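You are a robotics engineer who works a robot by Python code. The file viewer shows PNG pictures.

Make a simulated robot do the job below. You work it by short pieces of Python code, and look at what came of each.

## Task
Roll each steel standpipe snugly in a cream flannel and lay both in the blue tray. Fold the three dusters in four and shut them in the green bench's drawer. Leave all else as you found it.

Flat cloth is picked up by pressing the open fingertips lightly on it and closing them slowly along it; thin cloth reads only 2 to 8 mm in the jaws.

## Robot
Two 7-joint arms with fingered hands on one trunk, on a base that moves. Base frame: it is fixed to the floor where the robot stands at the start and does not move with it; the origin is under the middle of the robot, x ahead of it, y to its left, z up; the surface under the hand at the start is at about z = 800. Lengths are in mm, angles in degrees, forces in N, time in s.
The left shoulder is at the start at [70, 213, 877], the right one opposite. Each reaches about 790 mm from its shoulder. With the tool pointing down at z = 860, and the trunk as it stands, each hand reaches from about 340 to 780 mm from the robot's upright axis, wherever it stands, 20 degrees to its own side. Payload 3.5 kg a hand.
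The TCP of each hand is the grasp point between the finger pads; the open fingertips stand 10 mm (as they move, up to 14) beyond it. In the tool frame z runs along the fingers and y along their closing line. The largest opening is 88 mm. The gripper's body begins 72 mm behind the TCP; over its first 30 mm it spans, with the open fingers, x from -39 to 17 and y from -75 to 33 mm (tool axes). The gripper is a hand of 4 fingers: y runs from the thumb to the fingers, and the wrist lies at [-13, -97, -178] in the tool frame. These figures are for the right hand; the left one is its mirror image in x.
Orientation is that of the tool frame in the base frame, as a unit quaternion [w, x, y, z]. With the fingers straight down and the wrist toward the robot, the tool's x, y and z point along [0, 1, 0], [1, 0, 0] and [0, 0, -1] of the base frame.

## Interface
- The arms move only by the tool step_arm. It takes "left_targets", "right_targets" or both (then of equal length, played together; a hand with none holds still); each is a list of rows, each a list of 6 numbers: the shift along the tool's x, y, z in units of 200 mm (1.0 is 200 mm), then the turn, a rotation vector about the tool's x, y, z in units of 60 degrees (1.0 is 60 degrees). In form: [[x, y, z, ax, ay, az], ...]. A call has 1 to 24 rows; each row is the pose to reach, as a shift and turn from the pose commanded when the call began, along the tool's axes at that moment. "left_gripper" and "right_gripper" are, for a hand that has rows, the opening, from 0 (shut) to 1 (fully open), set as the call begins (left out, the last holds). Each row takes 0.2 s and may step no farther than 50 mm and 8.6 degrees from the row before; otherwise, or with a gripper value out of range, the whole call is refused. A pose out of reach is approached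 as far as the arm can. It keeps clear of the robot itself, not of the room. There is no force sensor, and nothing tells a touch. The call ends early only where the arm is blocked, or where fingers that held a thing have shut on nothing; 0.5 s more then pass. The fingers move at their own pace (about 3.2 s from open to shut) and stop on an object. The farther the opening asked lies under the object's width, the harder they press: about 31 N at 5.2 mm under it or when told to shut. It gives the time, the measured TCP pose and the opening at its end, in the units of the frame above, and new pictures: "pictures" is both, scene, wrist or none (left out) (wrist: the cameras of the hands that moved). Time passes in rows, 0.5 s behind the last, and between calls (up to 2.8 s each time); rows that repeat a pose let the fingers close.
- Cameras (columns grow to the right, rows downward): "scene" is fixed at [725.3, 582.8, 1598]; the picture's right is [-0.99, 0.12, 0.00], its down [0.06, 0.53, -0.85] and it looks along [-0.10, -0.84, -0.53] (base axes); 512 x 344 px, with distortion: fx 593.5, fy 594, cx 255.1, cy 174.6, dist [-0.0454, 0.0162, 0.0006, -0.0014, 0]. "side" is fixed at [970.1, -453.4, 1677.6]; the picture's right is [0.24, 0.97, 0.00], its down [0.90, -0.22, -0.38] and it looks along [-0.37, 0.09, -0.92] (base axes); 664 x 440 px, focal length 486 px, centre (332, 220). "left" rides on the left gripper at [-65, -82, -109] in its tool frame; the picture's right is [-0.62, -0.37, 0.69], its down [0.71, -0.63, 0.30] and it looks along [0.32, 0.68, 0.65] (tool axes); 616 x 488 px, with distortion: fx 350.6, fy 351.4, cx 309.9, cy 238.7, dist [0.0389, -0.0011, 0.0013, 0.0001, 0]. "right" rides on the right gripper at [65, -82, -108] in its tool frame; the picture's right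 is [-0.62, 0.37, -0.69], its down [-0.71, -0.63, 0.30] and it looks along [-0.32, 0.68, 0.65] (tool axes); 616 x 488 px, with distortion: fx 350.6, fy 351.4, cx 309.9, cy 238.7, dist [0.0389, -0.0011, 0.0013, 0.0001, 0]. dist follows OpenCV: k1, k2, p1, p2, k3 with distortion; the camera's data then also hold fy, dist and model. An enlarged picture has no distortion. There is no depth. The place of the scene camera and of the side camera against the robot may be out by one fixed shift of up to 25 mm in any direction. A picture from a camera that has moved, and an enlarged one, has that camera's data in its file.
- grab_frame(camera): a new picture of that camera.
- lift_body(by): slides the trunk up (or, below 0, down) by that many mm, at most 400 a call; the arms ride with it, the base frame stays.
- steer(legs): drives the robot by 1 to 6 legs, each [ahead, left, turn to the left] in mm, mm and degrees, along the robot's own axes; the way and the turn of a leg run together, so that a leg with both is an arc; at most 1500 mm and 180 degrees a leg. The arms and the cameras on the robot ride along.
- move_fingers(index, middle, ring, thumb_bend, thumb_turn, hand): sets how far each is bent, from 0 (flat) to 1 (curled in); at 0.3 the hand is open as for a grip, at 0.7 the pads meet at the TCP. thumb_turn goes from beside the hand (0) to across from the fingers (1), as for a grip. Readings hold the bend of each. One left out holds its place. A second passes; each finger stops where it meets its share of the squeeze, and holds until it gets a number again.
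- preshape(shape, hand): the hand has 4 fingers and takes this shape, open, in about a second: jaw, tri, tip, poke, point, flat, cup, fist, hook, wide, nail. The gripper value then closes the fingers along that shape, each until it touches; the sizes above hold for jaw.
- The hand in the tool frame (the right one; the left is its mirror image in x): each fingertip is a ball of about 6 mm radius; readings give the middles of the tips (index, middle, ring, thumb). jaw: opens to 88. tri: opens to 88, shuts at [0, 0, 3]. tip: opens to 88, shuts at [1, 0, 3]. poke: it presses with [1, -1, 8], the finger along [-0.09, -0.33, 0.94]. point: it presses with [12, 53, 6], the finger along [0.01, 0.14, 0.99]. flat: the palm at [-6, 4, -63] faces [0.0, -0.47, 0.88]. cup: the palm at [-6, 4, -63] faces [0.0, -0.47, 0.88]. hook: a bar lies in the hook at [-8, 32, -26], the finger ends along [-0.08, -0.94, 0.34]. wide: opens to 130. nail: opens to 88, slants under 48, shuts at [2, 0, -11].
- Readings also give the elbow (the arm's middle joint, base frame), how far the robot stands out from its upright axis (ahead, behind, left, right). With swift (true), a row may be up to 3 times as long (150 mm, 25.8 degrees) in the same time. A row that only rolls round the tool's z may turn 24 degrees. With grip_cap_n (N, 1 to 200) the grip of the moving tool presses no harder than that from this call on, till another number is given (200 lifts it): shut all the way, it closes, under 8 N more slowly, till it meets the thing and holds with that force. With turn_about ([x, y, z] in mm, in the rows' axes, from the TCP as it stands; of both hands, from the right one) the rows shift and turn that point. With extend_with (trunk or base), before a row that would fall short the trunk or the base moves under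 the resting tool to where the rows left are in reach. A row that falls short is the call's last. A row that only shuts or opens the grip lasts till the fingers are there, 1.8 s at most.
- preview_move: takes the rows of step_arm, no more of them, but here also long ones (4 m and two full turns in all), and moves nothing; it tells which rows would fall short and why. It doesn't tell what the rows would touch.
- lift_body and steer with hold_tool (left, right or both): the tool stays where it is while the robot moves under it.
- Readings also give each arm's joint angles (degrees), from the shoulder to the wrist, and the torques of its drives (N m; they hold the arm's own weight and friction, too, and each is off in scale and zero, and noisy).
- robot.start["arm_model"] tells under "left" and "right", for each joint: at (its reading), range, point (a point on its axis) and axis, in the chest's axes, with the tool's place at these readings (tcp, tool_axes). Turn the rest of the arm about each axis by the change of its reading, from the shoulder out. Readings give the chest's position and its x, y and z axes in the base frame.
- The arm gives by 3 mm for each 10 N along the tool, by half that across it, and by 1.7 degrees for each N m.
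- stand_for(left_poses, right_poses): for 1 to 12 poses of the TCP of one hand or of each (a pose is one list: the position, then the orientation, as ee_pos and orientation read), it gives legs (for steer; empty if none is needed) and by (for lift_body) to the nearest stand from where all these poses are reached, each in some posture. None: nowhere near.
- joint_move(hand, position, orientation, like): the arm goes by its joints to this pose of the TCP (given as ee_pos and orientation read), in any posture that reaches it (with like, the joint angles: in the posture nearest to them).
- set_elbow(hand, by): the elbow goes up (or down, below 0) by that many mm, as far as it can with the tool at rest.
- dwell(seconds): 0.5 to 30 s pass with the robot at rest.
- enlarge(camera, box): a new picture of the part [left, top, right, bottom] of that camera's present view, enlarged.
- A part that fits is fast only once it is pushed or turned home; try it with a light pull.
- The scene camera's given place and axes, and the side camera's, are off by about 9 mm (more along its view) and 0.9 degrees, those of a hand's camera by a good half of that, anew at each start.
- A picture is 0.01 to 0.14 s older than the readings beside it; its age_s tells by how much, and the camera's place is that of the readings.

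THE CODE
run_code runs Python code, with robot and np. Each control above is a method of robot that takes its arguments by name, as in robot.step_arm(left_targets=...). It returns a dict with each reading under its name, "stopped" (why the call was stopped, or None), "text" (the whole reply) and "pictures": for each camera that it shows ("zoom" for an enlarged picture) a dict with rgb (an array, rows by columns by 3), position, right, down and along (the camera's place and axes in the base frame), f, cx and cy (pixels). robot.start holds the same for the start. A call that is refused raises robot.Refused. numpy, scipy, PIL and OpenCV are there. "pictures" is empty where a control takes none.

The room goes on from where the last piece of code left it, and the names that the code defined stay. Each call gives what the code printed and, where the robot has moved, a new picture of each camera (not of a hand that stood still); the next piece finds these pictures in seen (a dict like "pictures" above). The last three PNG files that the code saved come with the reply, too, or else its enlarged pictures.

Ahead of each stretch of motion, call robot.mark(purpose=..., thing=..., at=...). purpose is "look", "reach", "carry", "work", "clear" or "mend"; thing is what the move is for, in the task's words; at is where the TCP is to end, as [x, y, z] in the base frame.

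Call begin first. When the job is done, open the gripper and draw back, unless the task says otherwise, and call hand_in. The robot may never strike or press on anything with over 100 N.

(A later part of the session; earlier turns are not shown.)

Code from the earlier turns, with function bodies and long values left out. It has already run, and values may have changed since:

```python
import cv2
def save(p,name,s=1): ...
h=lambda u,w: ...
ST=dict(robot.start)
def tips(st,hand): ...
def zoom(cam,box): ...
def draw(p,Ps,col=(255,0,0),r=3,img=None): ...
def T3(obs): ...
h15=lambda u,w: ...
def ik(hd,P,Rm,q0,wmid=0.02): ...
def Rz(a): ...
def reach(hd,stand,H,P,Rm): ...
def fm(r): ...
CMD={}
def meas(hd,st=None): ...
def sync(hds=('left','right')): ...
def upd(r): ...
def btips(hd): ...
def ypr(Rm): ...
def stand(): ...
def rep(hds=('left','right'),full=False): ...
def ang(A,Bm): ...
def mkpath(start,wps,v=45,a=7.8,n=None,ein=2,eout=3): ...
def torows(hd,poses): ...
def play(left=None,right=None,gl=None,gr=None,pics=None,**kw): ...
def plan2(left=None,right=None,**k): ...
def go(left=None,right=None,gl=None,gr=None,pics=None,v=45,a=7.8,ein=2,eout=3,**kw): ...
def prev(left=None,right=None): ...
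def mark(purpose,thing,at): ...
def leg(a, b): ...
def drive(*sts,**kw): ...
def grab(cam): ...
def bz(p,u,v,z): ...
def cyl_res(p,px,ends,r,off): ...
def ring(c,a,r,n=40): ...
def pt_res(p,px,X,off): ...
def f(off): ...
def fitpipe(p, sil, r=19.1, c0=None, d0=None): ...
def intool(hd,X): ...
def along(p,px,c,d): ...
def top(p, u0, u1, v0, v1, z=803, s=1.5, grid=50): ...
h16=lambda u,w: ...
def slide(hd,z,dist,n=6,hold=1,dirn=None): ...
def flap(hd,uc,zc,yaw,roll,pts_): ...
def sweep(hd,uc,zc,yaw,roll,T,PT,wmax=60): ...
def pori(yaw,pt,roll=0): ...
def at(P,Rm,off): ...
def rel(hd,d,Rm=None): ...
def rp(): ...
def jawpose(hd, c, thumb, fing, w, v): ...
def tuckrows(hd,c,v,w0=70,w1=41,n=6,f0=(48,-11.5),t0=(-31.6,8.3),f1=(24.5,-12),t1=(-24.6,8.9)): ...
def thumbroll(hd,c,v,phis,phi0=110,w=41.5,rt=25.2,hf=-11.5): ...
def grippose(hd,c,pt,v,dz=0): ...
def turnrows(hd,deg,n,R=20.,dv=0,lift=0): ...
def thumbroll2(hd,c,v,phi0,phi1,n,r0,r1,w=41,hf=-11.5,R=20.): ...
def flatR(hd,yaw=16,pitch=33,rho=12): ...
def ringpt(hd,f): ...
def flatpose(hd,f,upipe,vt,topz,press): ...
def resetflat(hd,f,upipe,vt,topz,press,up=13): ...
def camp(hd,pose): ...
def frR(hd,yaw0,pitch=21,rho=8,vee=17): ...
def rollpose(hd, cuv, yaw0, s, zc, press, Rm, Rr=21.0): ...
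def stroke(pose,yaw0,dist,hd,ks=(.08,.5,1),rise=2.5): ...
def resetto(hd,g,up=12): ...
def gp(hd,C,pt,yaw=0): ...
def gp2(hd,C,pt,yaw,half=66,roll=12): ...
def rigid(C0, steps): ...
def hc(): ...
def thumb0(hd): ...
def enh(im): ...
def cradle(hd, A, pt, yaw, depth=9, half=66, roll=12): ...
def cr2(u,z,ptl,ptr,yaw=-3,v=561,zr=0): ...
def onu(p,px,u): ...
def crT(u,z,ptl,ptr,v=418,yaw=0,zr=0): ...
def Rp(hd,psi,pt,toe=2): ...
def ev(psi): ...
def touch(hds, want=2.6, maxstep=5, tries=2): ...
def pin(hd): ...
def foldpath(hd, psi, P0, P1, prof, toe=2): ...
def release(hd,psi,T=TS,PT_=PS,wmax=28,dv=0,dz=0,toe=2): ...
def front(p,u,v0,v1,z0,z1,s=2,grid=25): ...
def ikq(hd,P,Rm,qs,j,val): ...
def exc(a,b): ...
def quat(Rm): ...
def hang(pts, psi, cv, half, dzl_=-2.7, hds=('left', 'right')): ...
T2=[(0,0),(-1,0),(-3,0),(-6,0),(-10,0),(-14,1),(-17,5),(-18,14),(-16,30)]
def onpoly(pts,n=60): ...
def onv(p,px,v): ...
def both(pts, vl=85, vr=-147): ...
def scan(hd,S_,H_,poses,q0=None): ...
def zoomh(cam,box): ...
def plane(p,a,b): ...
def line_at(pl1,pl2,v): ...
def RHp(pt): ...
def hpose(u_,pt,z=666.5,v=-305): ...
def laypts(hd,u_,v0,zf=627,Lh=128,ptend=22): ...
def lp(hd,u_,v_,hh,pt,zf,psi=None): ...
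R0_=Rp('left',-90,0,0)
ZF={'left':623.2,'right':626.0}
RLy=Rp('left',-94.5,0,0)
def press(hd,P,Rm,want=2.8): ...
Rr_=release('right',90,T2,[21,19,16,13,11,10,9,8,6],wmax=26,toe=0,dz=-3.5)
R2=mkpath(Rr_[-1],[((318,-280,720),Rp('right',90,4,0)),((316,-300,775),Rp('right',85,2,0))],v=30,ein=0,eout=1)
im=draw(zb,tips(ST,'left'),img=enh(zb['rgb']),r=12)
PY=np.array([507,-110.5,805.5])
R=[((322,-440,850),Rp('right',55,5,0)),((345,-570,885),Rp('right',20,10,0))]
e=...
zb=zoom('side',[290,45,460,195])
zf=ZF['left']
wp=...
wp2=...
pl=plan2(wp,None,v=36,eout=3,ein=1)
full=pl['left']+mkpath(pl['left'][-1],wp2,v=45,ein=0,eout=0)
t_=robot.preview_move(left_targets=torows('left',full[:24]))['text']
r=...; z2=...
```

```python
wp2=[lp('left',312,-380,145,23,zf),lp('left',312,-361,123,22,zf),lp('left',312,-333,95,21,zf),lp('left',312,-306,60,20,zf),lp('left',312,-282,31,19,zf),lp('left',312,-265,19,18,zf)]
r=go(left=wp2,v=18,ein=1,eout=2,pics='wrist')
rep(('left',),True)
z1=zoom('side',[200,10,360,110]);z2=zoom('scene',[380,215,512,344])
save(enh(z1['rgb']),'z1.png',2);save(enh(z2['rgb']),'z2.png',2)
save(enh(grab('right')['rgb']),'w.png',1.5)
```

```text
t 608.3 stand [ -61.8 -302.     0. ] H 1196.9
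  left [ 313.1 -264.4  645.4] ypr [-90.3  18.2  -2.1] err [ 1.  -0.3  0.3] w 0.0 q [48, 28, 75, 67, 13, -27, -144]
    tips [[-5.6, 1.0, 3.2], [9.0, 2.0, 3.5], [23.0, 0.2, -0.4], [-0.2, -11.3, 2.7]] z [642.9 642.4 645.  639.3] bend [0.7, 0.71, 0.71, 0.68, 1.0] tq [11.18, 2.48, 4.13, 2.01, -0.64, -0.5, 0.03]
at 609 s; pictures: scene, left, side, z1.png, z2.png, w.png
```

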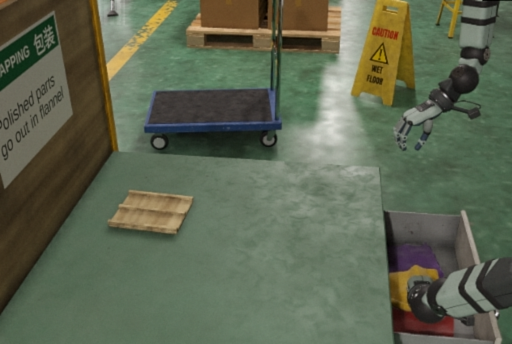

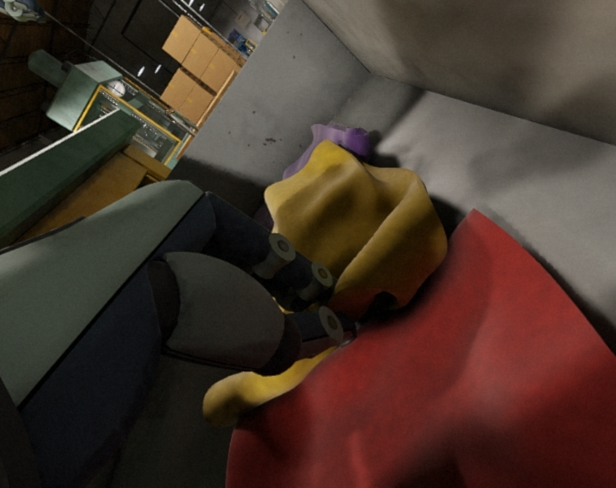

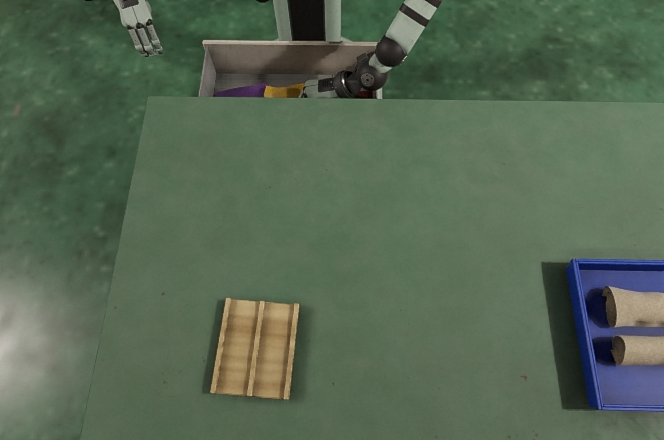

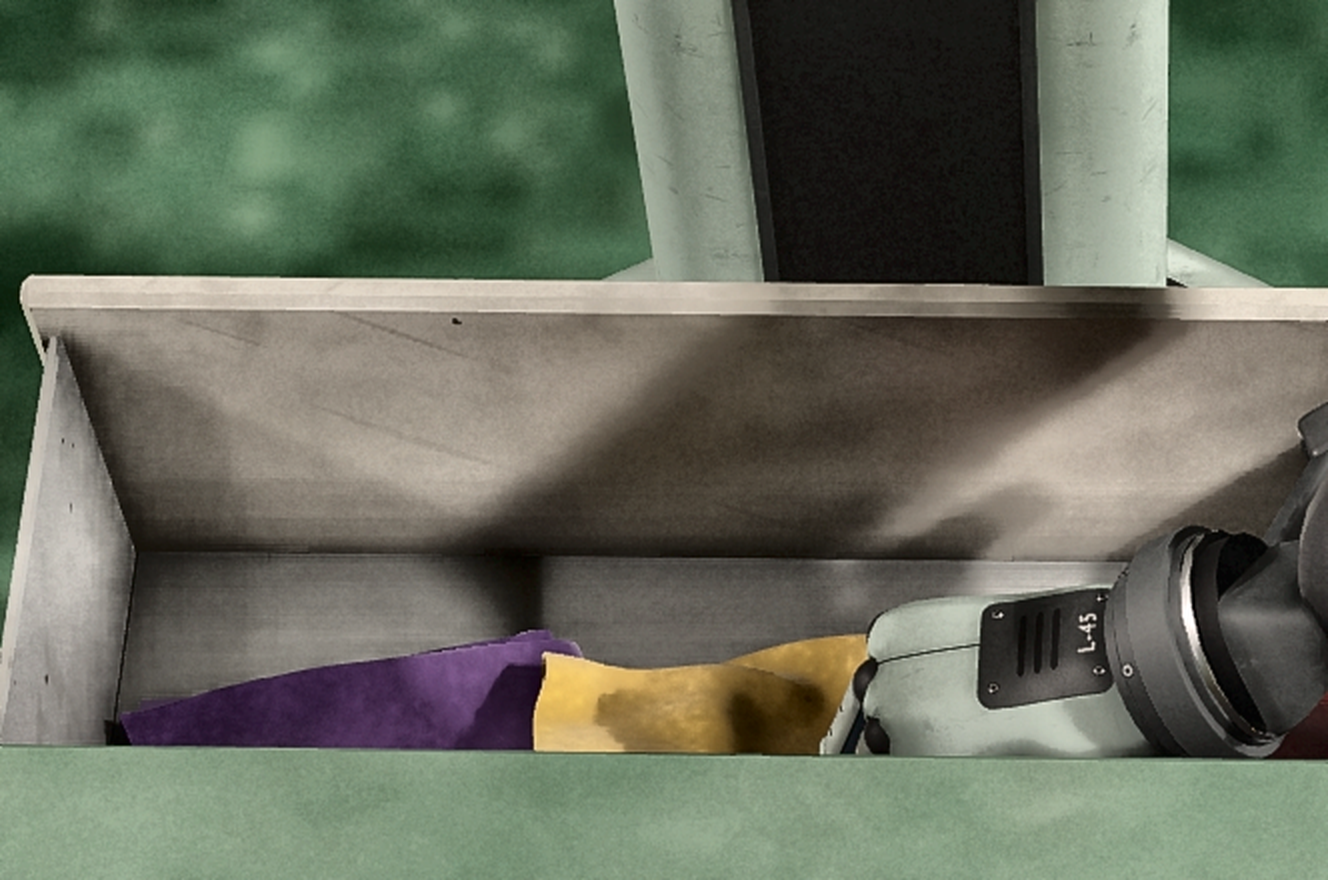

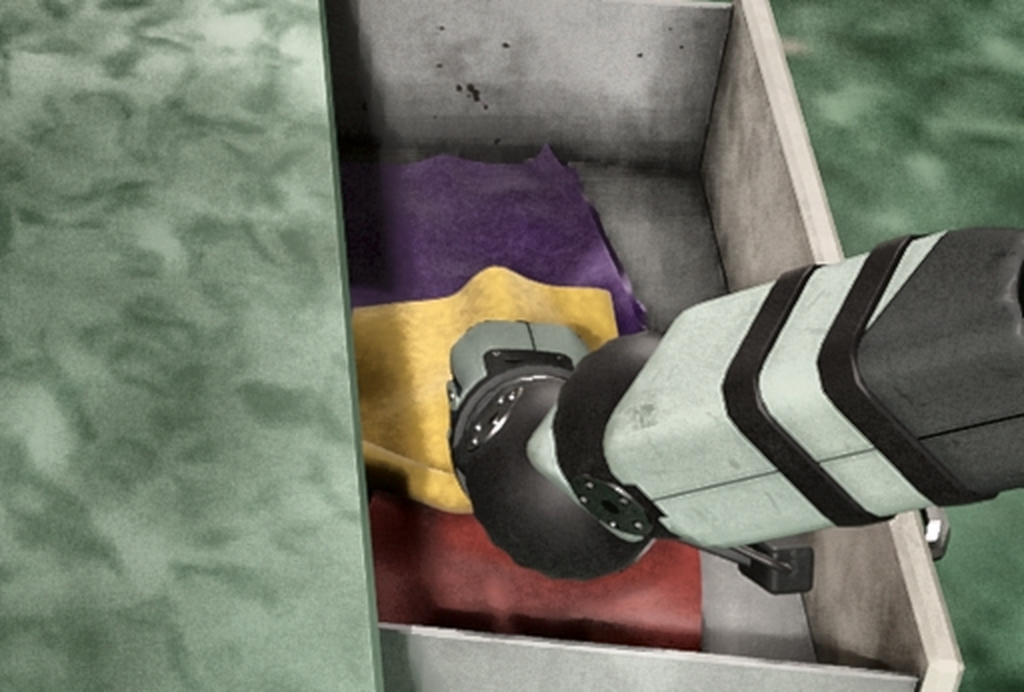

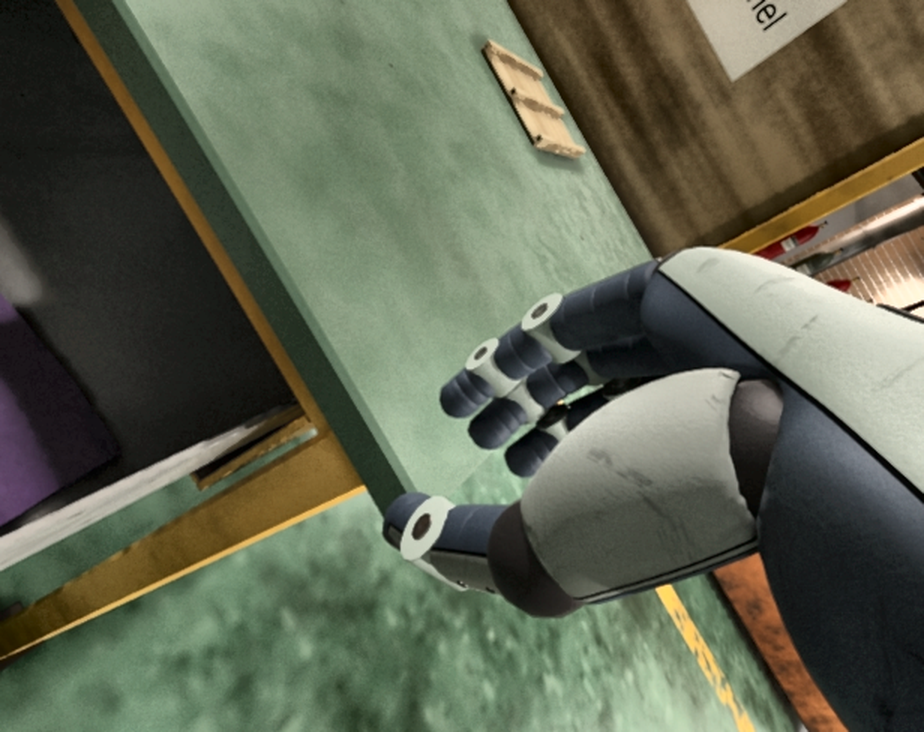

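```python
zl=zoomh('left',[230,100,490,350]);save(enh(zl['rgb']),'w.png',2)
z1=zoom('side',[250,72,330,104]);save(enh(z1['rgb']),'z1.png',2)
```

```text
at 609 s; pictures: w.png, z1.png
```

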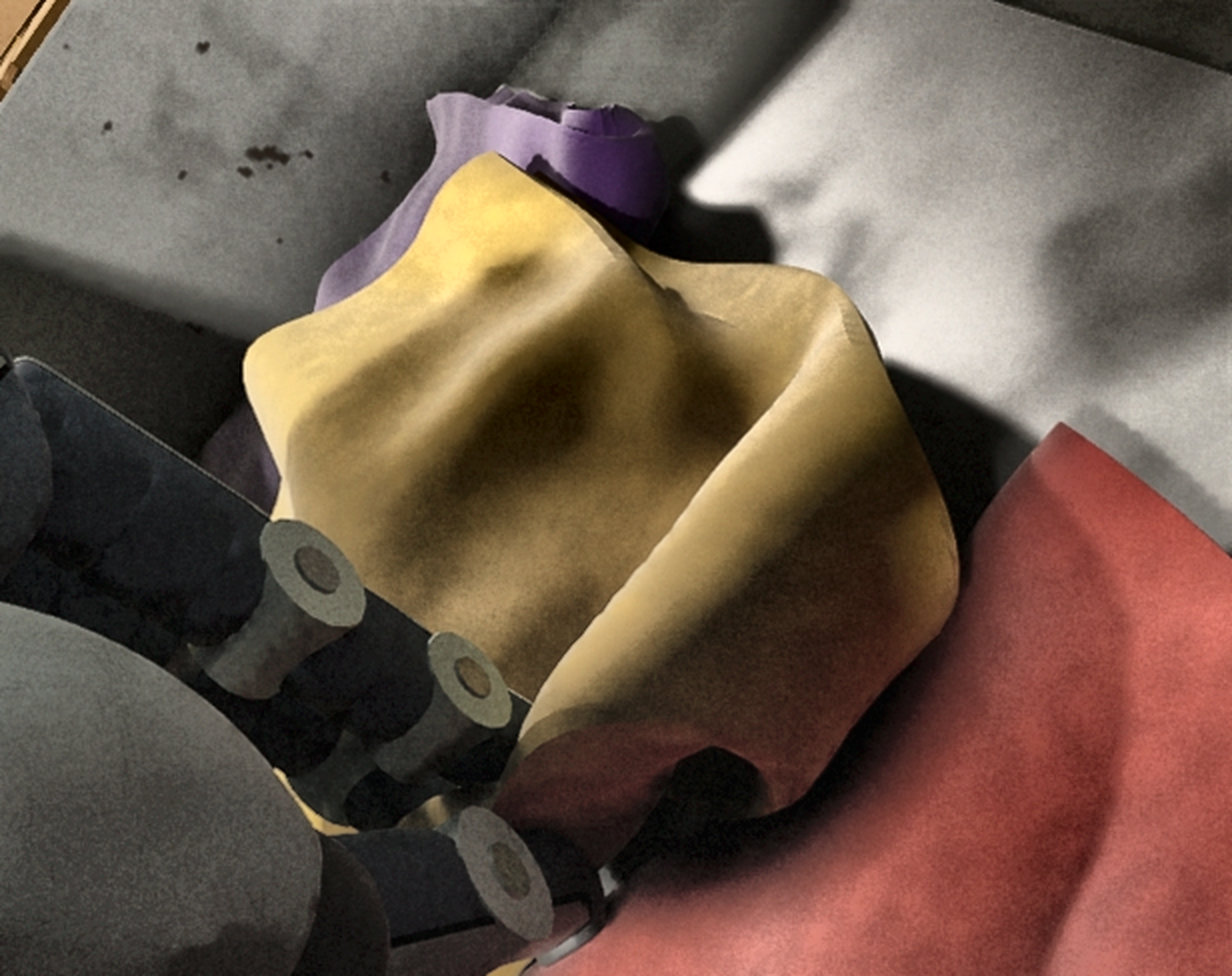

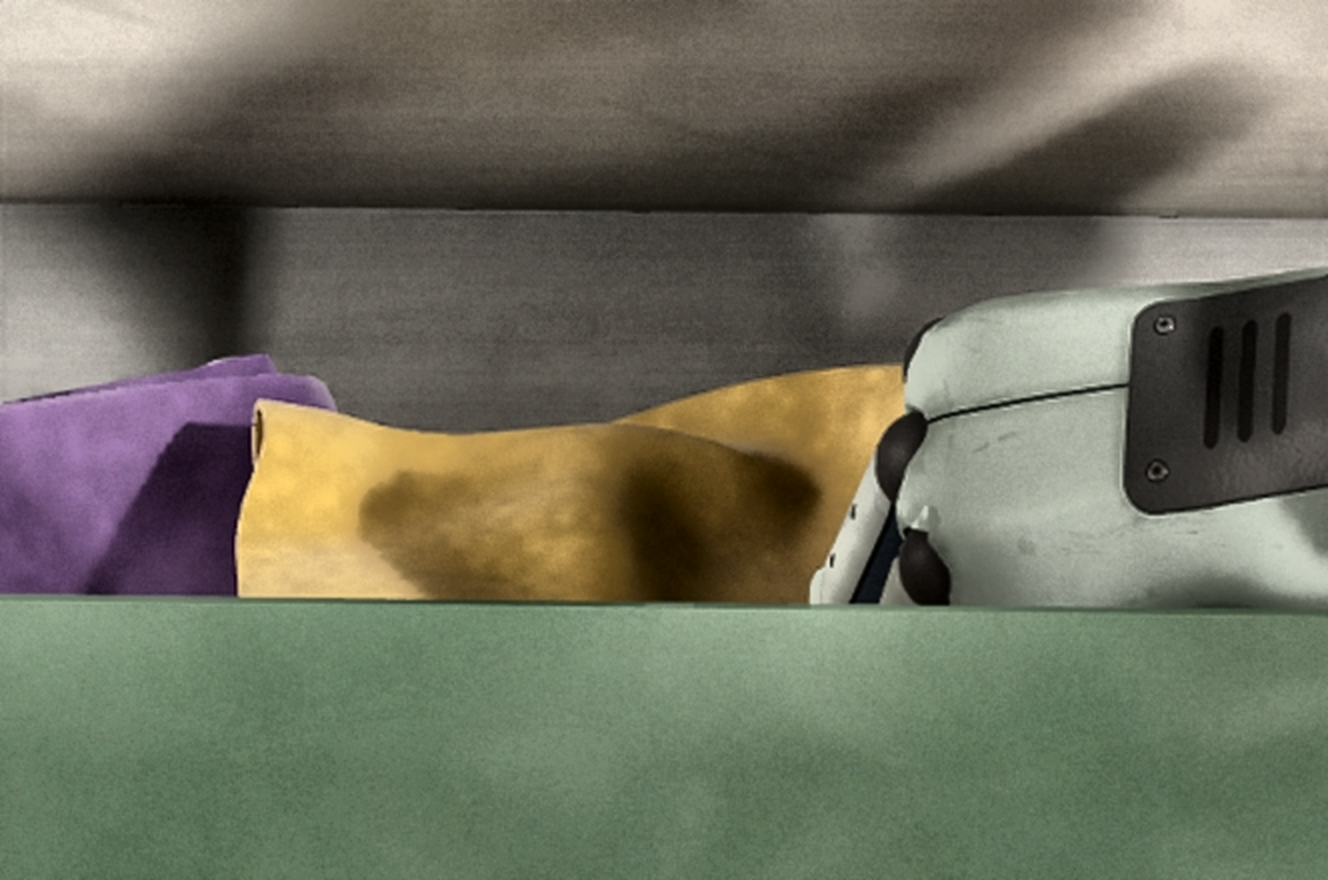

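```python
mark('carry','yellow duster',(312,-252,652))
go(left=[lp('left',312,-260,27,16,zf),lp('left',312,-251,26,14,zf)],v=10,ein=1,eout=1)
T3_=[(0,0),(-1,-1),(-3,-3),(-6,-4),(-10,-4),(-13,-2),(-15,4),(-15,14),(-13,30)]
Ll=release('left',-90,T3_,[13,11,9,7,6,5,4,3,2],wmax=18,toe=0)
L2=mkpath(Ll[-1],[((314,-232,730),R0_),((318,-235,790),R0_)],v=30,ein=0,eout=2)
mark('clear','yellow duster',L2[-1][0])
r=play(Ll+L2,None,gl=18,pics='wrist')
rep(('left',))
save(enh(r['pictures']['left']['rgb']),'w.png',2)
z1=zoom('side',[200,40,390,110]);z2=zoom('scene',[380,215,512,344])
save(enh(z1['rgb']),'z1.png',2);save(enh(z2['rgb']),'z2.png',2)
```

```text
t 613.0 stand [ -61.8 -302.     0. ] H 1196.8
  left [ 319.4 -234.7  790.5] ypr [-90.3   0.1  -2.2] err [1.4 0.3 0.5] w 20.9 q [72, 41, 76, 104, 37, -2, -123]
at 613 s; pictures: scene, left, side, w.png, z1.png, z2.png
```

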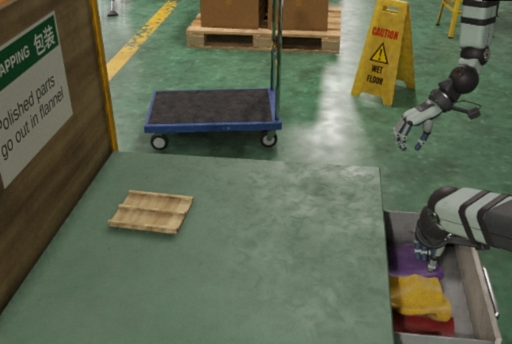

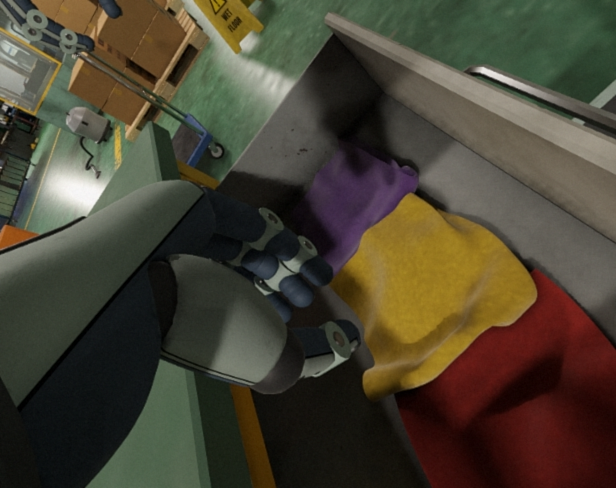

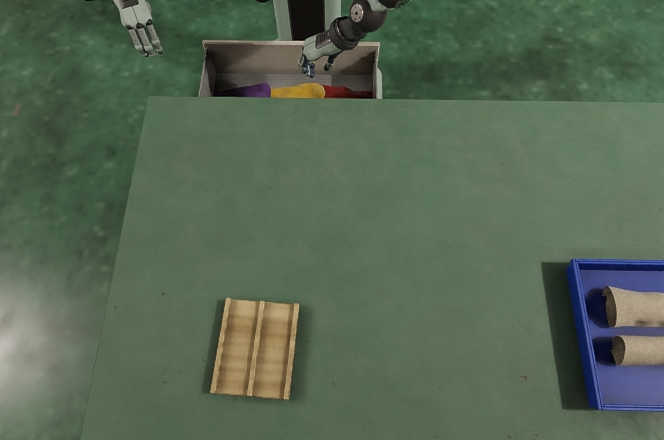

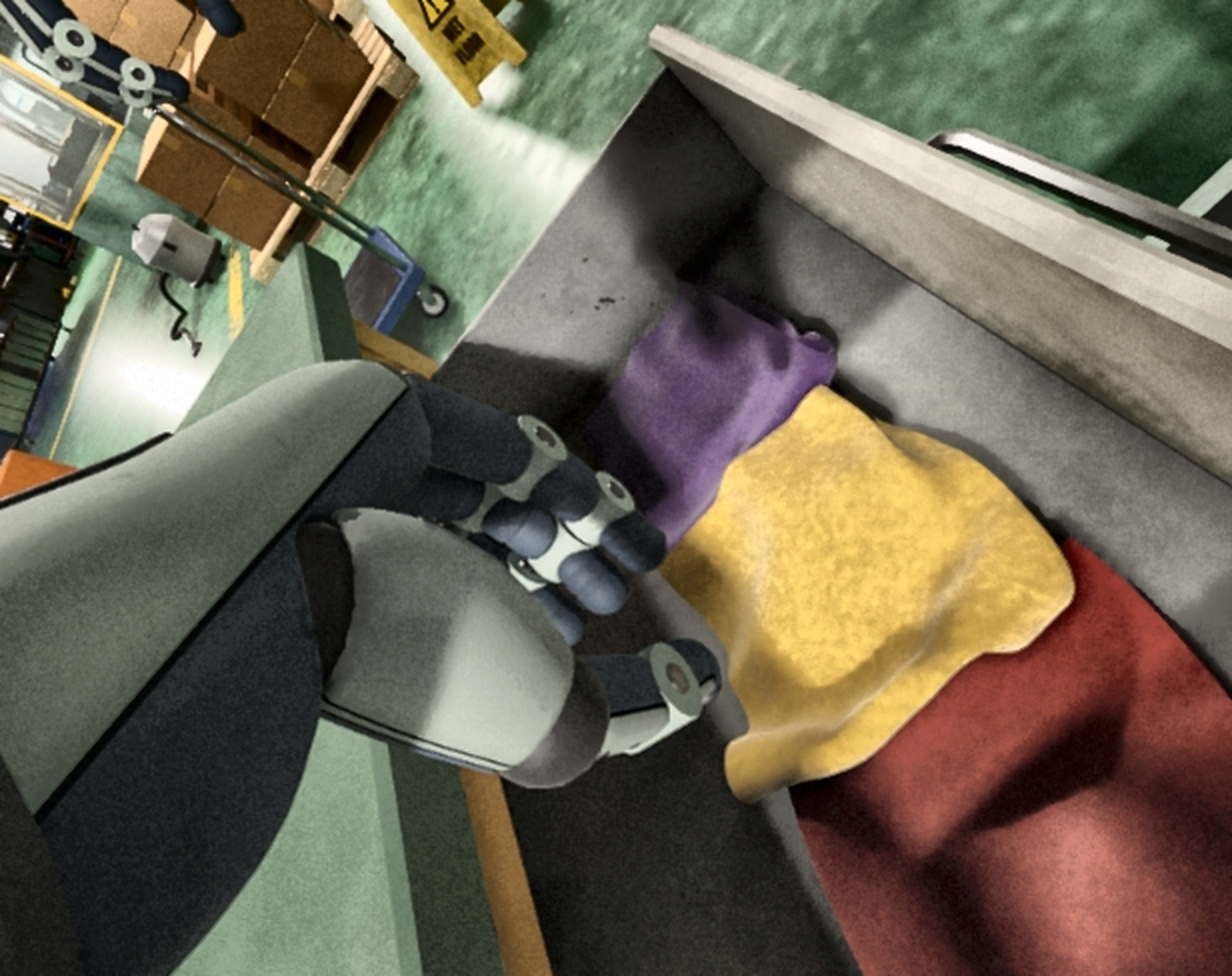

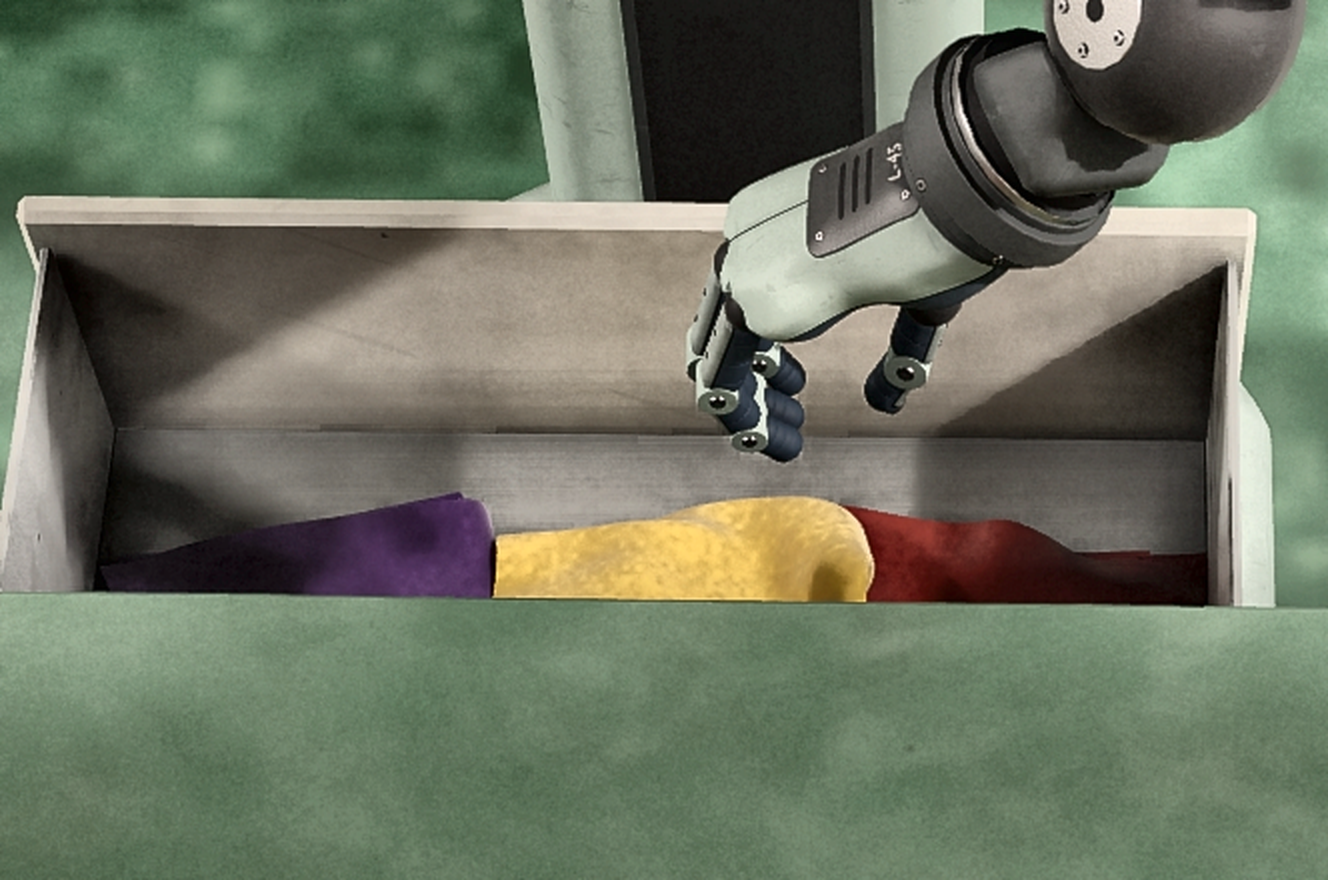

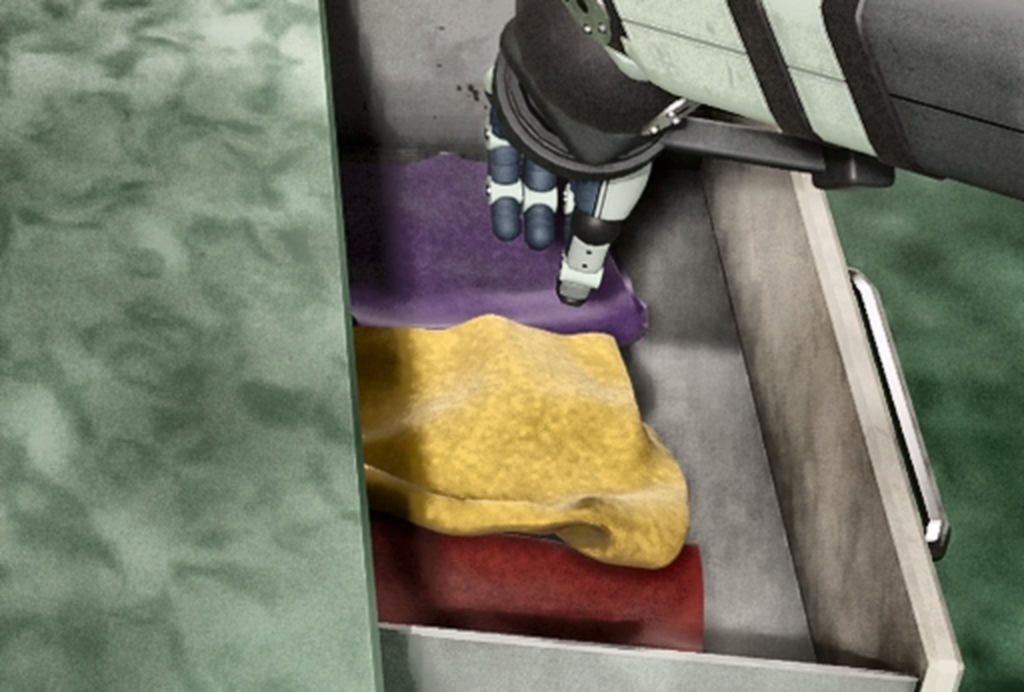

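```python
zl=zoomh('left',[320,170,580,420]);save(enh(zl['rgb']),'w.png',2)
z1=zoom('side',[258,72,340,104]);save(enh(z1['rgb']),'z1.png',2)
z2=zoom('scene',[385,262,465,335]);save(enh(z2['rgb']),'z2.png',2)
```

```text
at 613 s; pictures: w.png, z1.png, z2.png
```

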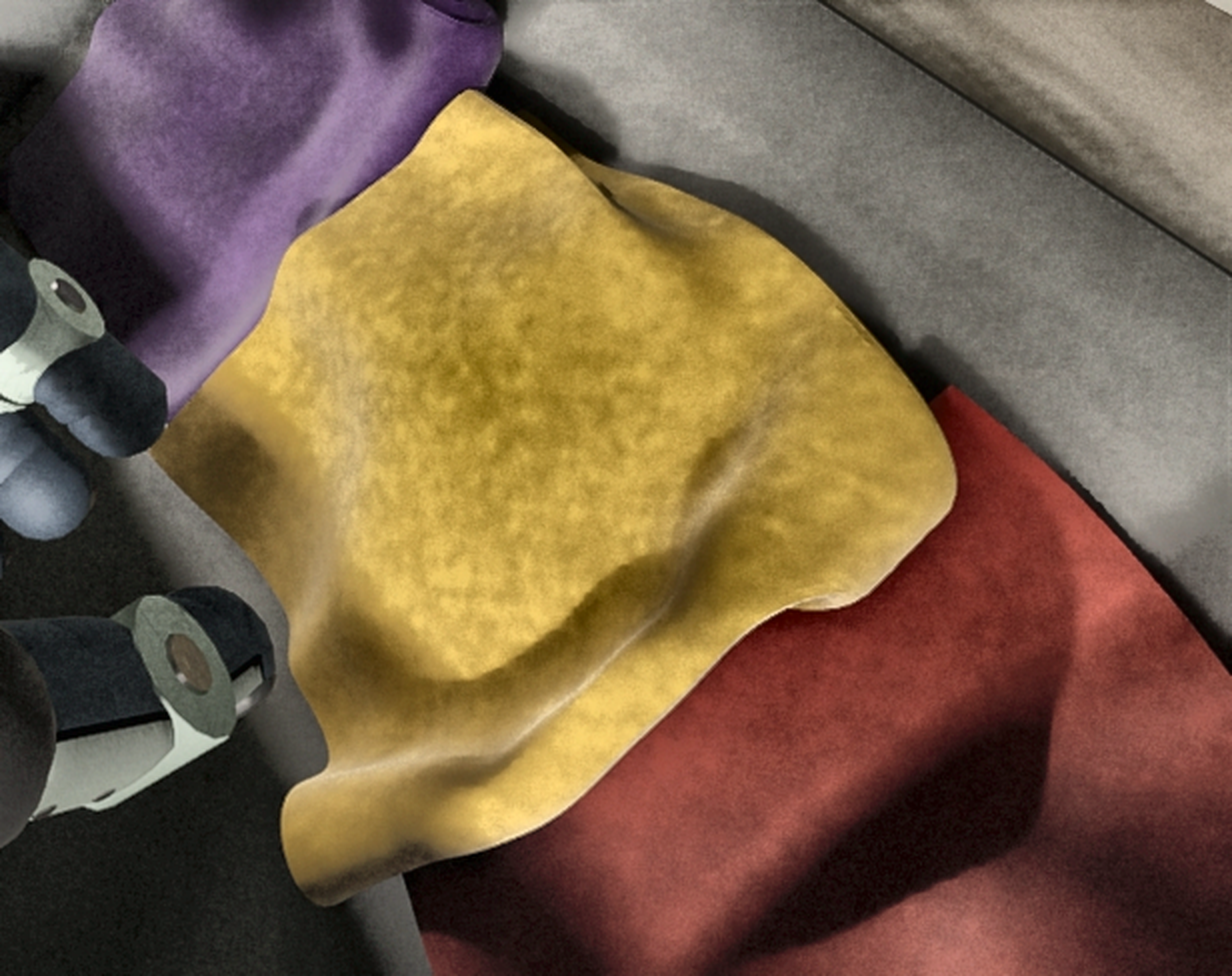

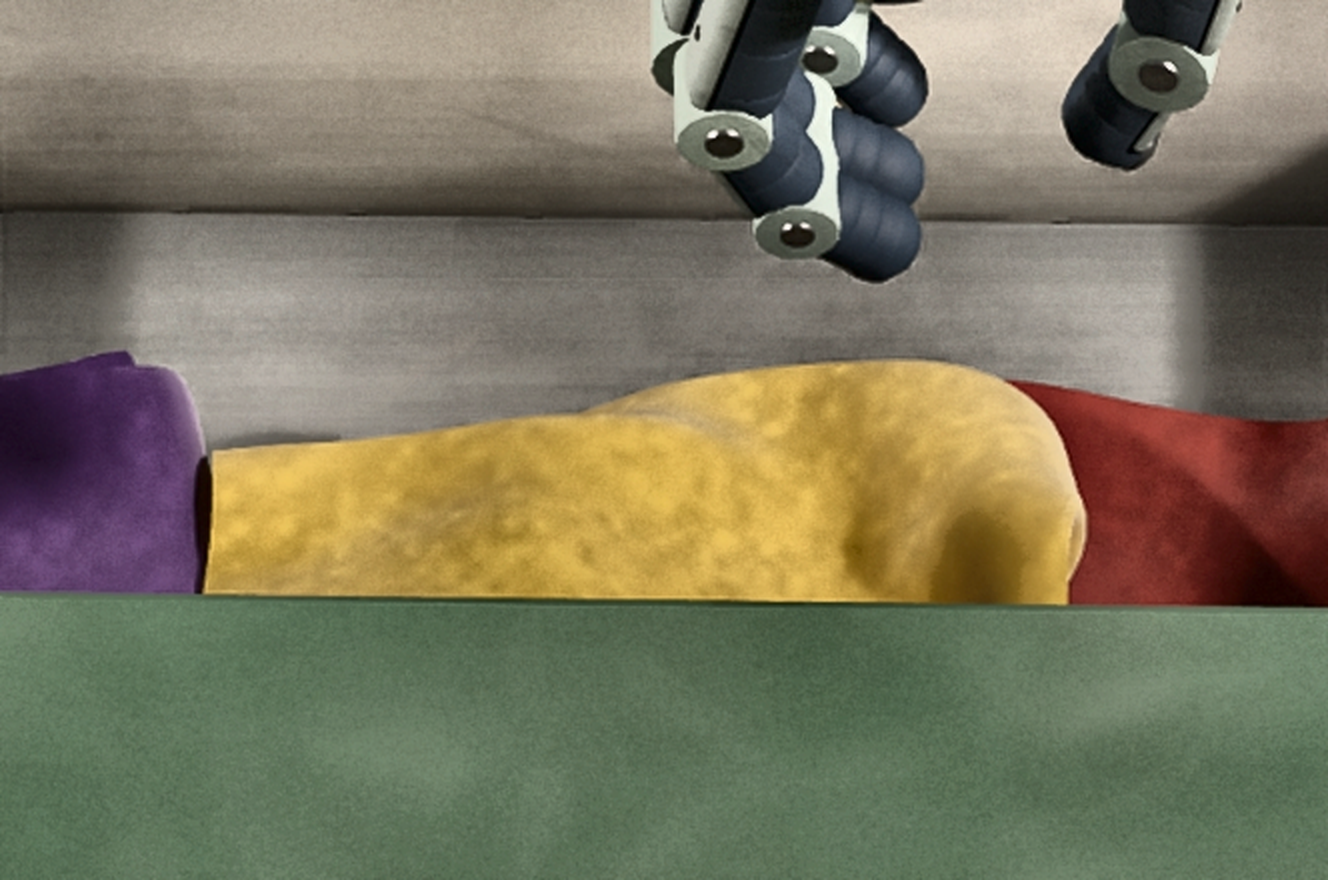

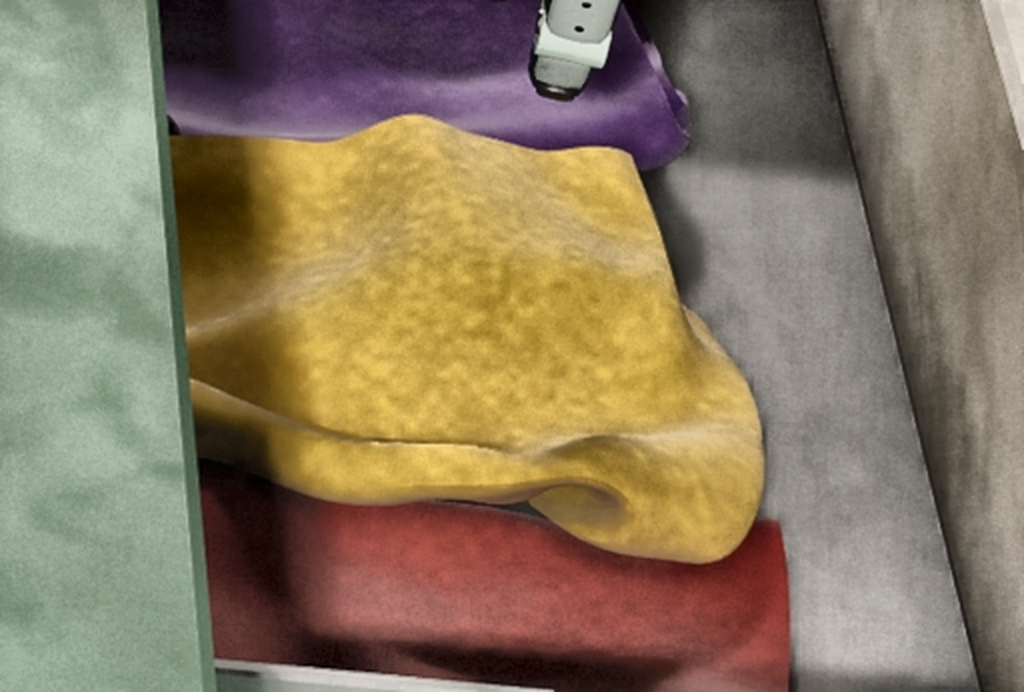

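```python
print('corner',T3([(zl,*h(475,92)),(z2,*h(630,153)),(z1,*h(214,452))]))
print('flute',T3([(zl,*h(295,240)),(z2,*h(412,115))]))
print('kink',T3([(zl,*h(790,608)),(z2,*h(560,485))]),T3([(z1,*h(1068,520)),(z2,*h(590,485))]))
print('junction',T3([(zl,*h(610,195)),(z2,*h(688,320))]),T3([(z1,*h(582,412)),(z2,*h(683,305))]))
print('red corner',T3([(zl,*h(948,385)),(z2,*h(778,520))]))
# dense match of the fleece texture, left camera against scene camera, by sweeping the height
def gray(im): 
    g=cv2.cvtColor(im,cv2.COLOR_RGB2GRAY).astype(np.float32);return g-cv2.GaussianBlur(g,(0,0),8)
zs=np.arange(628,690,2.);sc=[]
for z in zs:
    a=gray(top(zl,230,400,-400,-215,z,2,0));b=gray(top(z2,230,400,-400,-215,z,2,0))
    a=cv2.GaussianBlur(a,(0,0),2.5);b=cv2.GaussianBlur(b,(0,0),2.5)
    f=lambda x:cv2.GaussianBlur(x,(0,0),14)
    sc.append(f(a*b)/np.sqrt(f(a*a)*f(b*b)+1e-3))
sc=np.array(sc);zb_=zs[sc.argmax(0)];cf=sc.max(0)
print('cols v',list(range(-230,-391,-20)))
for u_ in range(380,240,-20):
    print(u_,[f"{zb_[int((400-u_)*2),int((-215-v)*2)]-631:.0f}{'' if cf[int((400-u_)*2),int((-215-v)*2)]>.55 else '?'}" for v in range(-230,-391,-20)])
save(top(zl,220,420,-420,-190,650,4,25),'t.png')
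```

```text
corner (array([ 266.3, -360.1,  646.5]), [3.8, 4.5, 1.1])
flute (array([ 320.7, -376.8,  636.7]), [2.6, 2.6])
kink (array([ 295.5, -233.4,  649.2]), [7.3, 7.3]) (array([ 296.9, -221.5,  669.4]), [3.2, 3.2])
junction (array([ 258.6, -325.2,  626.9]), [1.3, 1.3]) (array([ 265., -300.,  655.]), [1.9, 1.9])
red corner (array([ 246.6, -246.4,  636.6]), [1.8, 1.8])
cols v [-230, -250, -270, -290, -310, -330, -350, -370, -390]
380 ['5?', '17?', '17?', '7?', '19?', '-3?', '-1', '17?', '27?']
360 ['15', '-3?', '5?', '-1', '53?', '-3?', '-3', '5?', '-1?']
340 ['21', '15?', '51?', '1?', '-3?', '-3?', '-3', '29?', '47?']
320 ['25', '19?', '33?', '55?', '1?', '33?', '19?', '23?', '17']
300 ['31', '29?', '19?', '57?', '1?', '-3?', '17', '15', '17?']
280 ['9', '27?', '7?', '57?', '5?', '-3', '-3', '19?', '37?']
260 ['11?', '45?', '-3?', '-3', '-3', '-3?', '-3', '-3', '31?']
at 613 s; pictures: t.png
```

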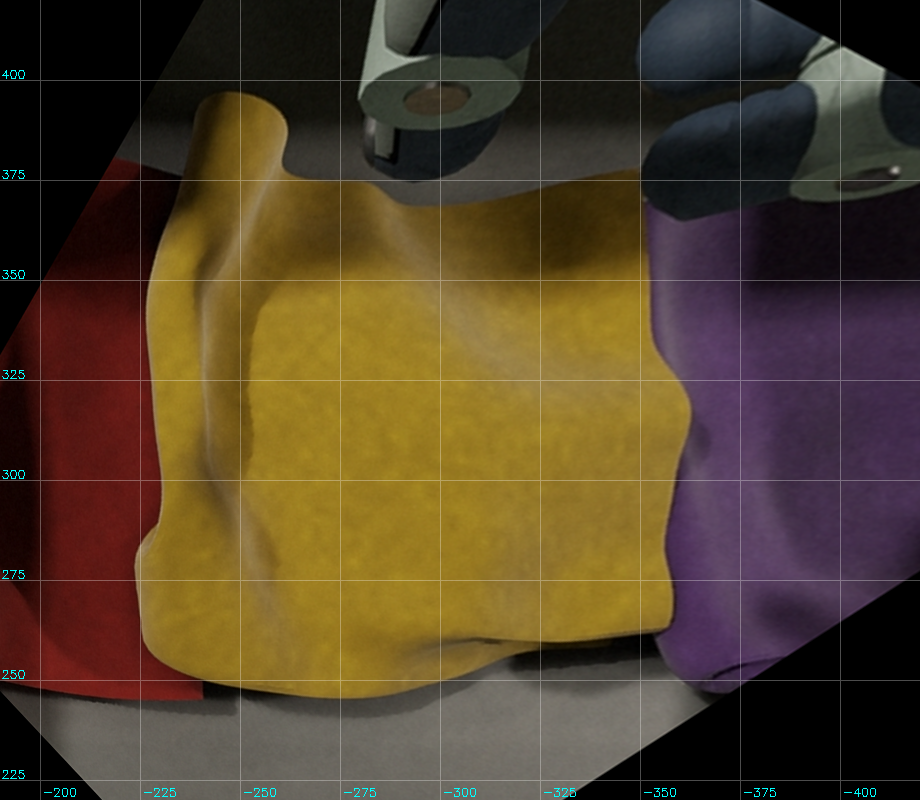

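```python
pg=lp('left',316,-238.5,23,0,ZF['left'])
mark('mend','yellow duster',pg[0])
r=go(left=[(pg[0]+[0,0,45],pg[1]),pg],gl=26,v=30,eout=4,pics='wrist')
rep(('left',),True)
zl=zoomh('left',[200,130,480,400]);save(enh(zl['rgb']),'w.png',2)
z2=zoom('scene',[385,262,465,335]);save(enh(z2['rgb']),'z2.png',2)
```

```text
t 614.9 stand [ -61.8 -302.     0. ] H 1196.5
  left [ 316.6 -238.3  649.5] ypr [-90.4  -0.   -2.3] err [0.5 0.2 0.3] w 27.6 q [57, 28, 69, 77, 23, -8, -136]
    tips [[-5.4, 19.2, 3.2], [11.3, 19.0, 3.1], [24.3, 19.1, -0.1], [-0.1, -18.6, 1.4]] z [646.5 645.9 648.6 648.1] bend [0.59, 0.59, 0.59, 0.57, 1.0] tq [11.34, 0.46, 5.16, 1.5, -0.78, -0.42, 0.02]
at 615 s; pictures: scene, left, side, w.png, z2.png
```

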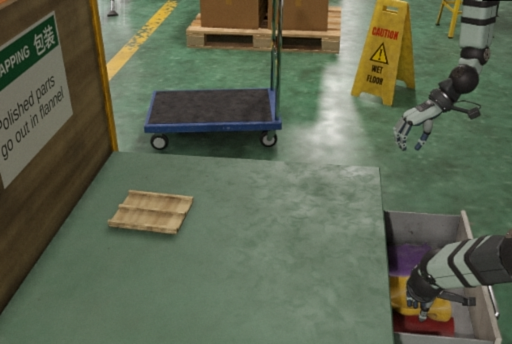

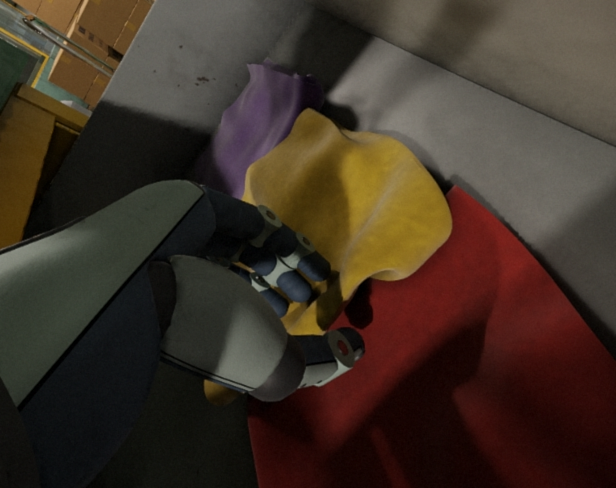

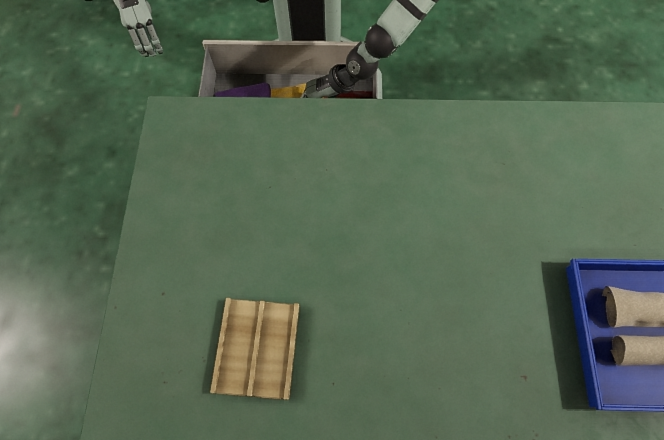

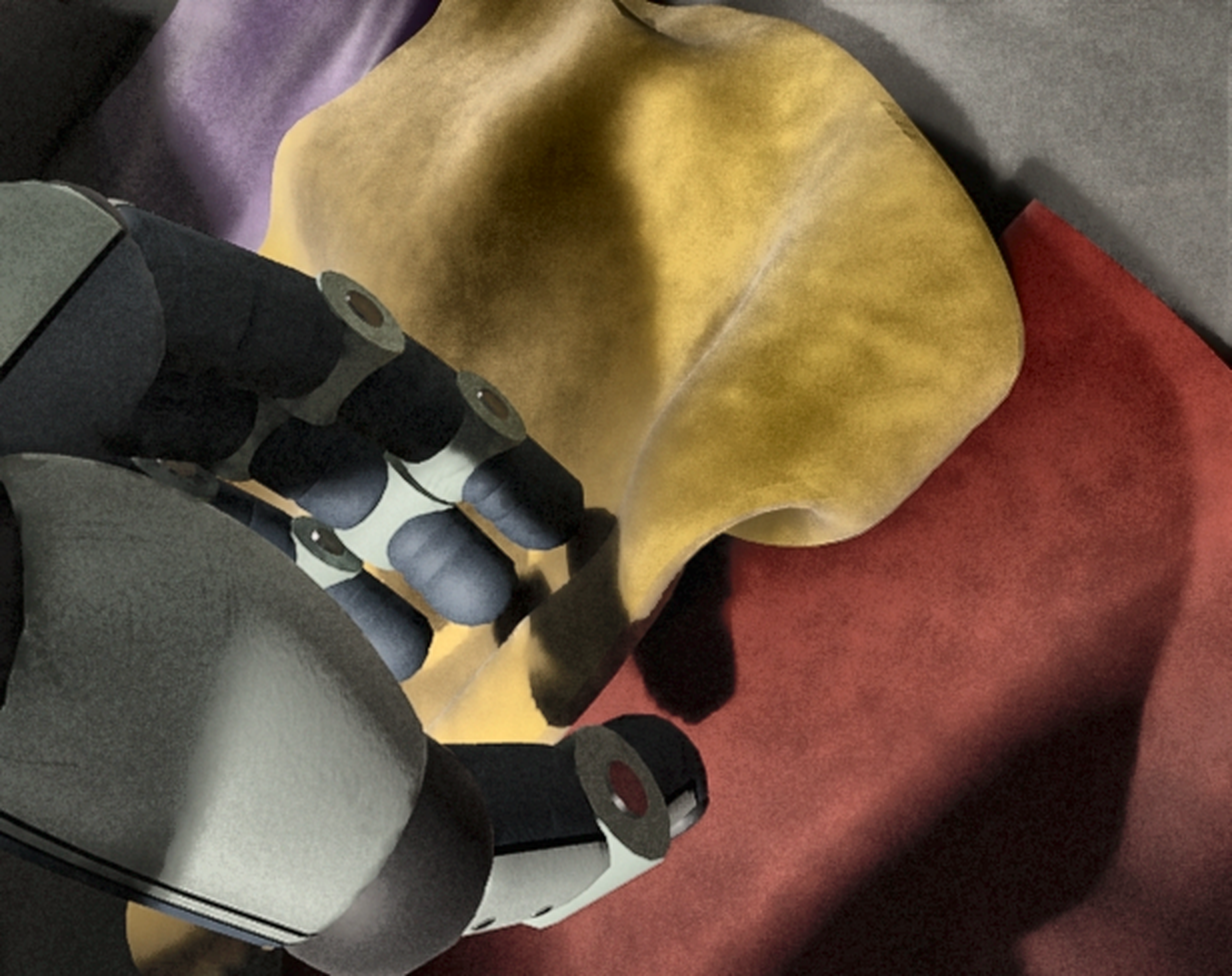

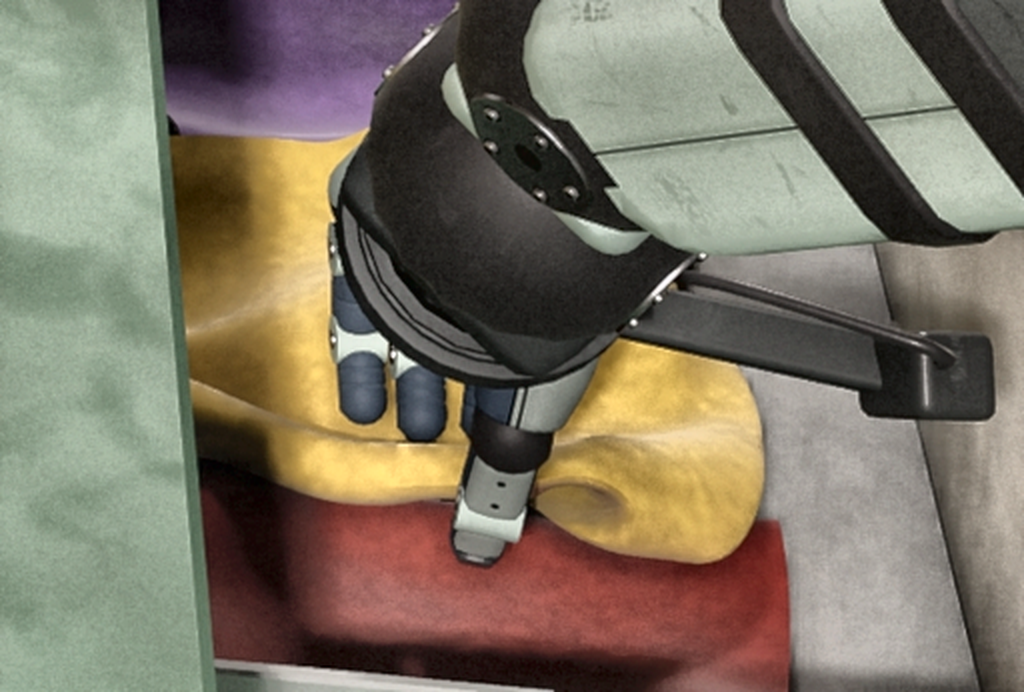

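```python
pg=lp('left',316,-237,19,8,ZF['left'])
play(left=[pg])
r=play(left=[pg],gl=0,pics='wrist')
rep(('left',),True)
zl=zoomh('left',[200,130,480,400]);save(enh(zl['rgb']),'w0.png',1.5)
mark('mend','yellow duster',lp('left',316,-262,85,4,ZF['left'])[0])
r=go(left=[lp('left',316,-240,45,6,ZF['left']),lp('left',316,-262,85,4,ZF['left'])],v=16,pics='wrist')
rep(('left',),True)
z2=zoom('scene',[380,215,512,344]);save(enh(z2['rgb']),'z2.png',2)
```

```text
t 618.0 stand [ -61.8 -302.     0. ] H 1196.6
  left [ 317.  -236.4  645.7] ypr [-90.1   8.   -2.1] err [0.9 0.2 0.5] w 0.0 q [54, 30, 70, 73, 17, -17, -140]
    tips [[-5.8, 2.0, 4.3], [7.4, 1.8, 4.7], [22.6, -0.3, 0.8], [-0.1, -10.3, 4.0]] z [641.9 641.  644.1 640.3] bend [0.69, 0.7, 0.72, 0.7, 1.0] tq [11.37, 2.14, 4.63, 1.7, -0.69, -0.5, 0.04]
t 620.2 stand [ -61.8 -302.     0. ] H 1198.1
  left [ 317.2 -261.9  711.4] ypr [-90.2   4.3  -2.2] err [ 1.1 -0.1  0.2] w 0.0 q [61, 33, 74, 89, 26, -5, -133]
    tips [[-5.6, 3.0, 4.0], [7.4, 1.8, 4.7], [22.9, -0.8, -0.4], [-0.1, -10.3, 4.0]] z [707.9 706.6 710.9 706.6] bend [0.69, 0.7, 0.72, 0.7, 1.0] tq [12.23, 1.94, 5.82, 2.6, -0.85, -0.35, 0.07]
at 620 s; pictures: scene, left, side, w0.png, z2.png
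```

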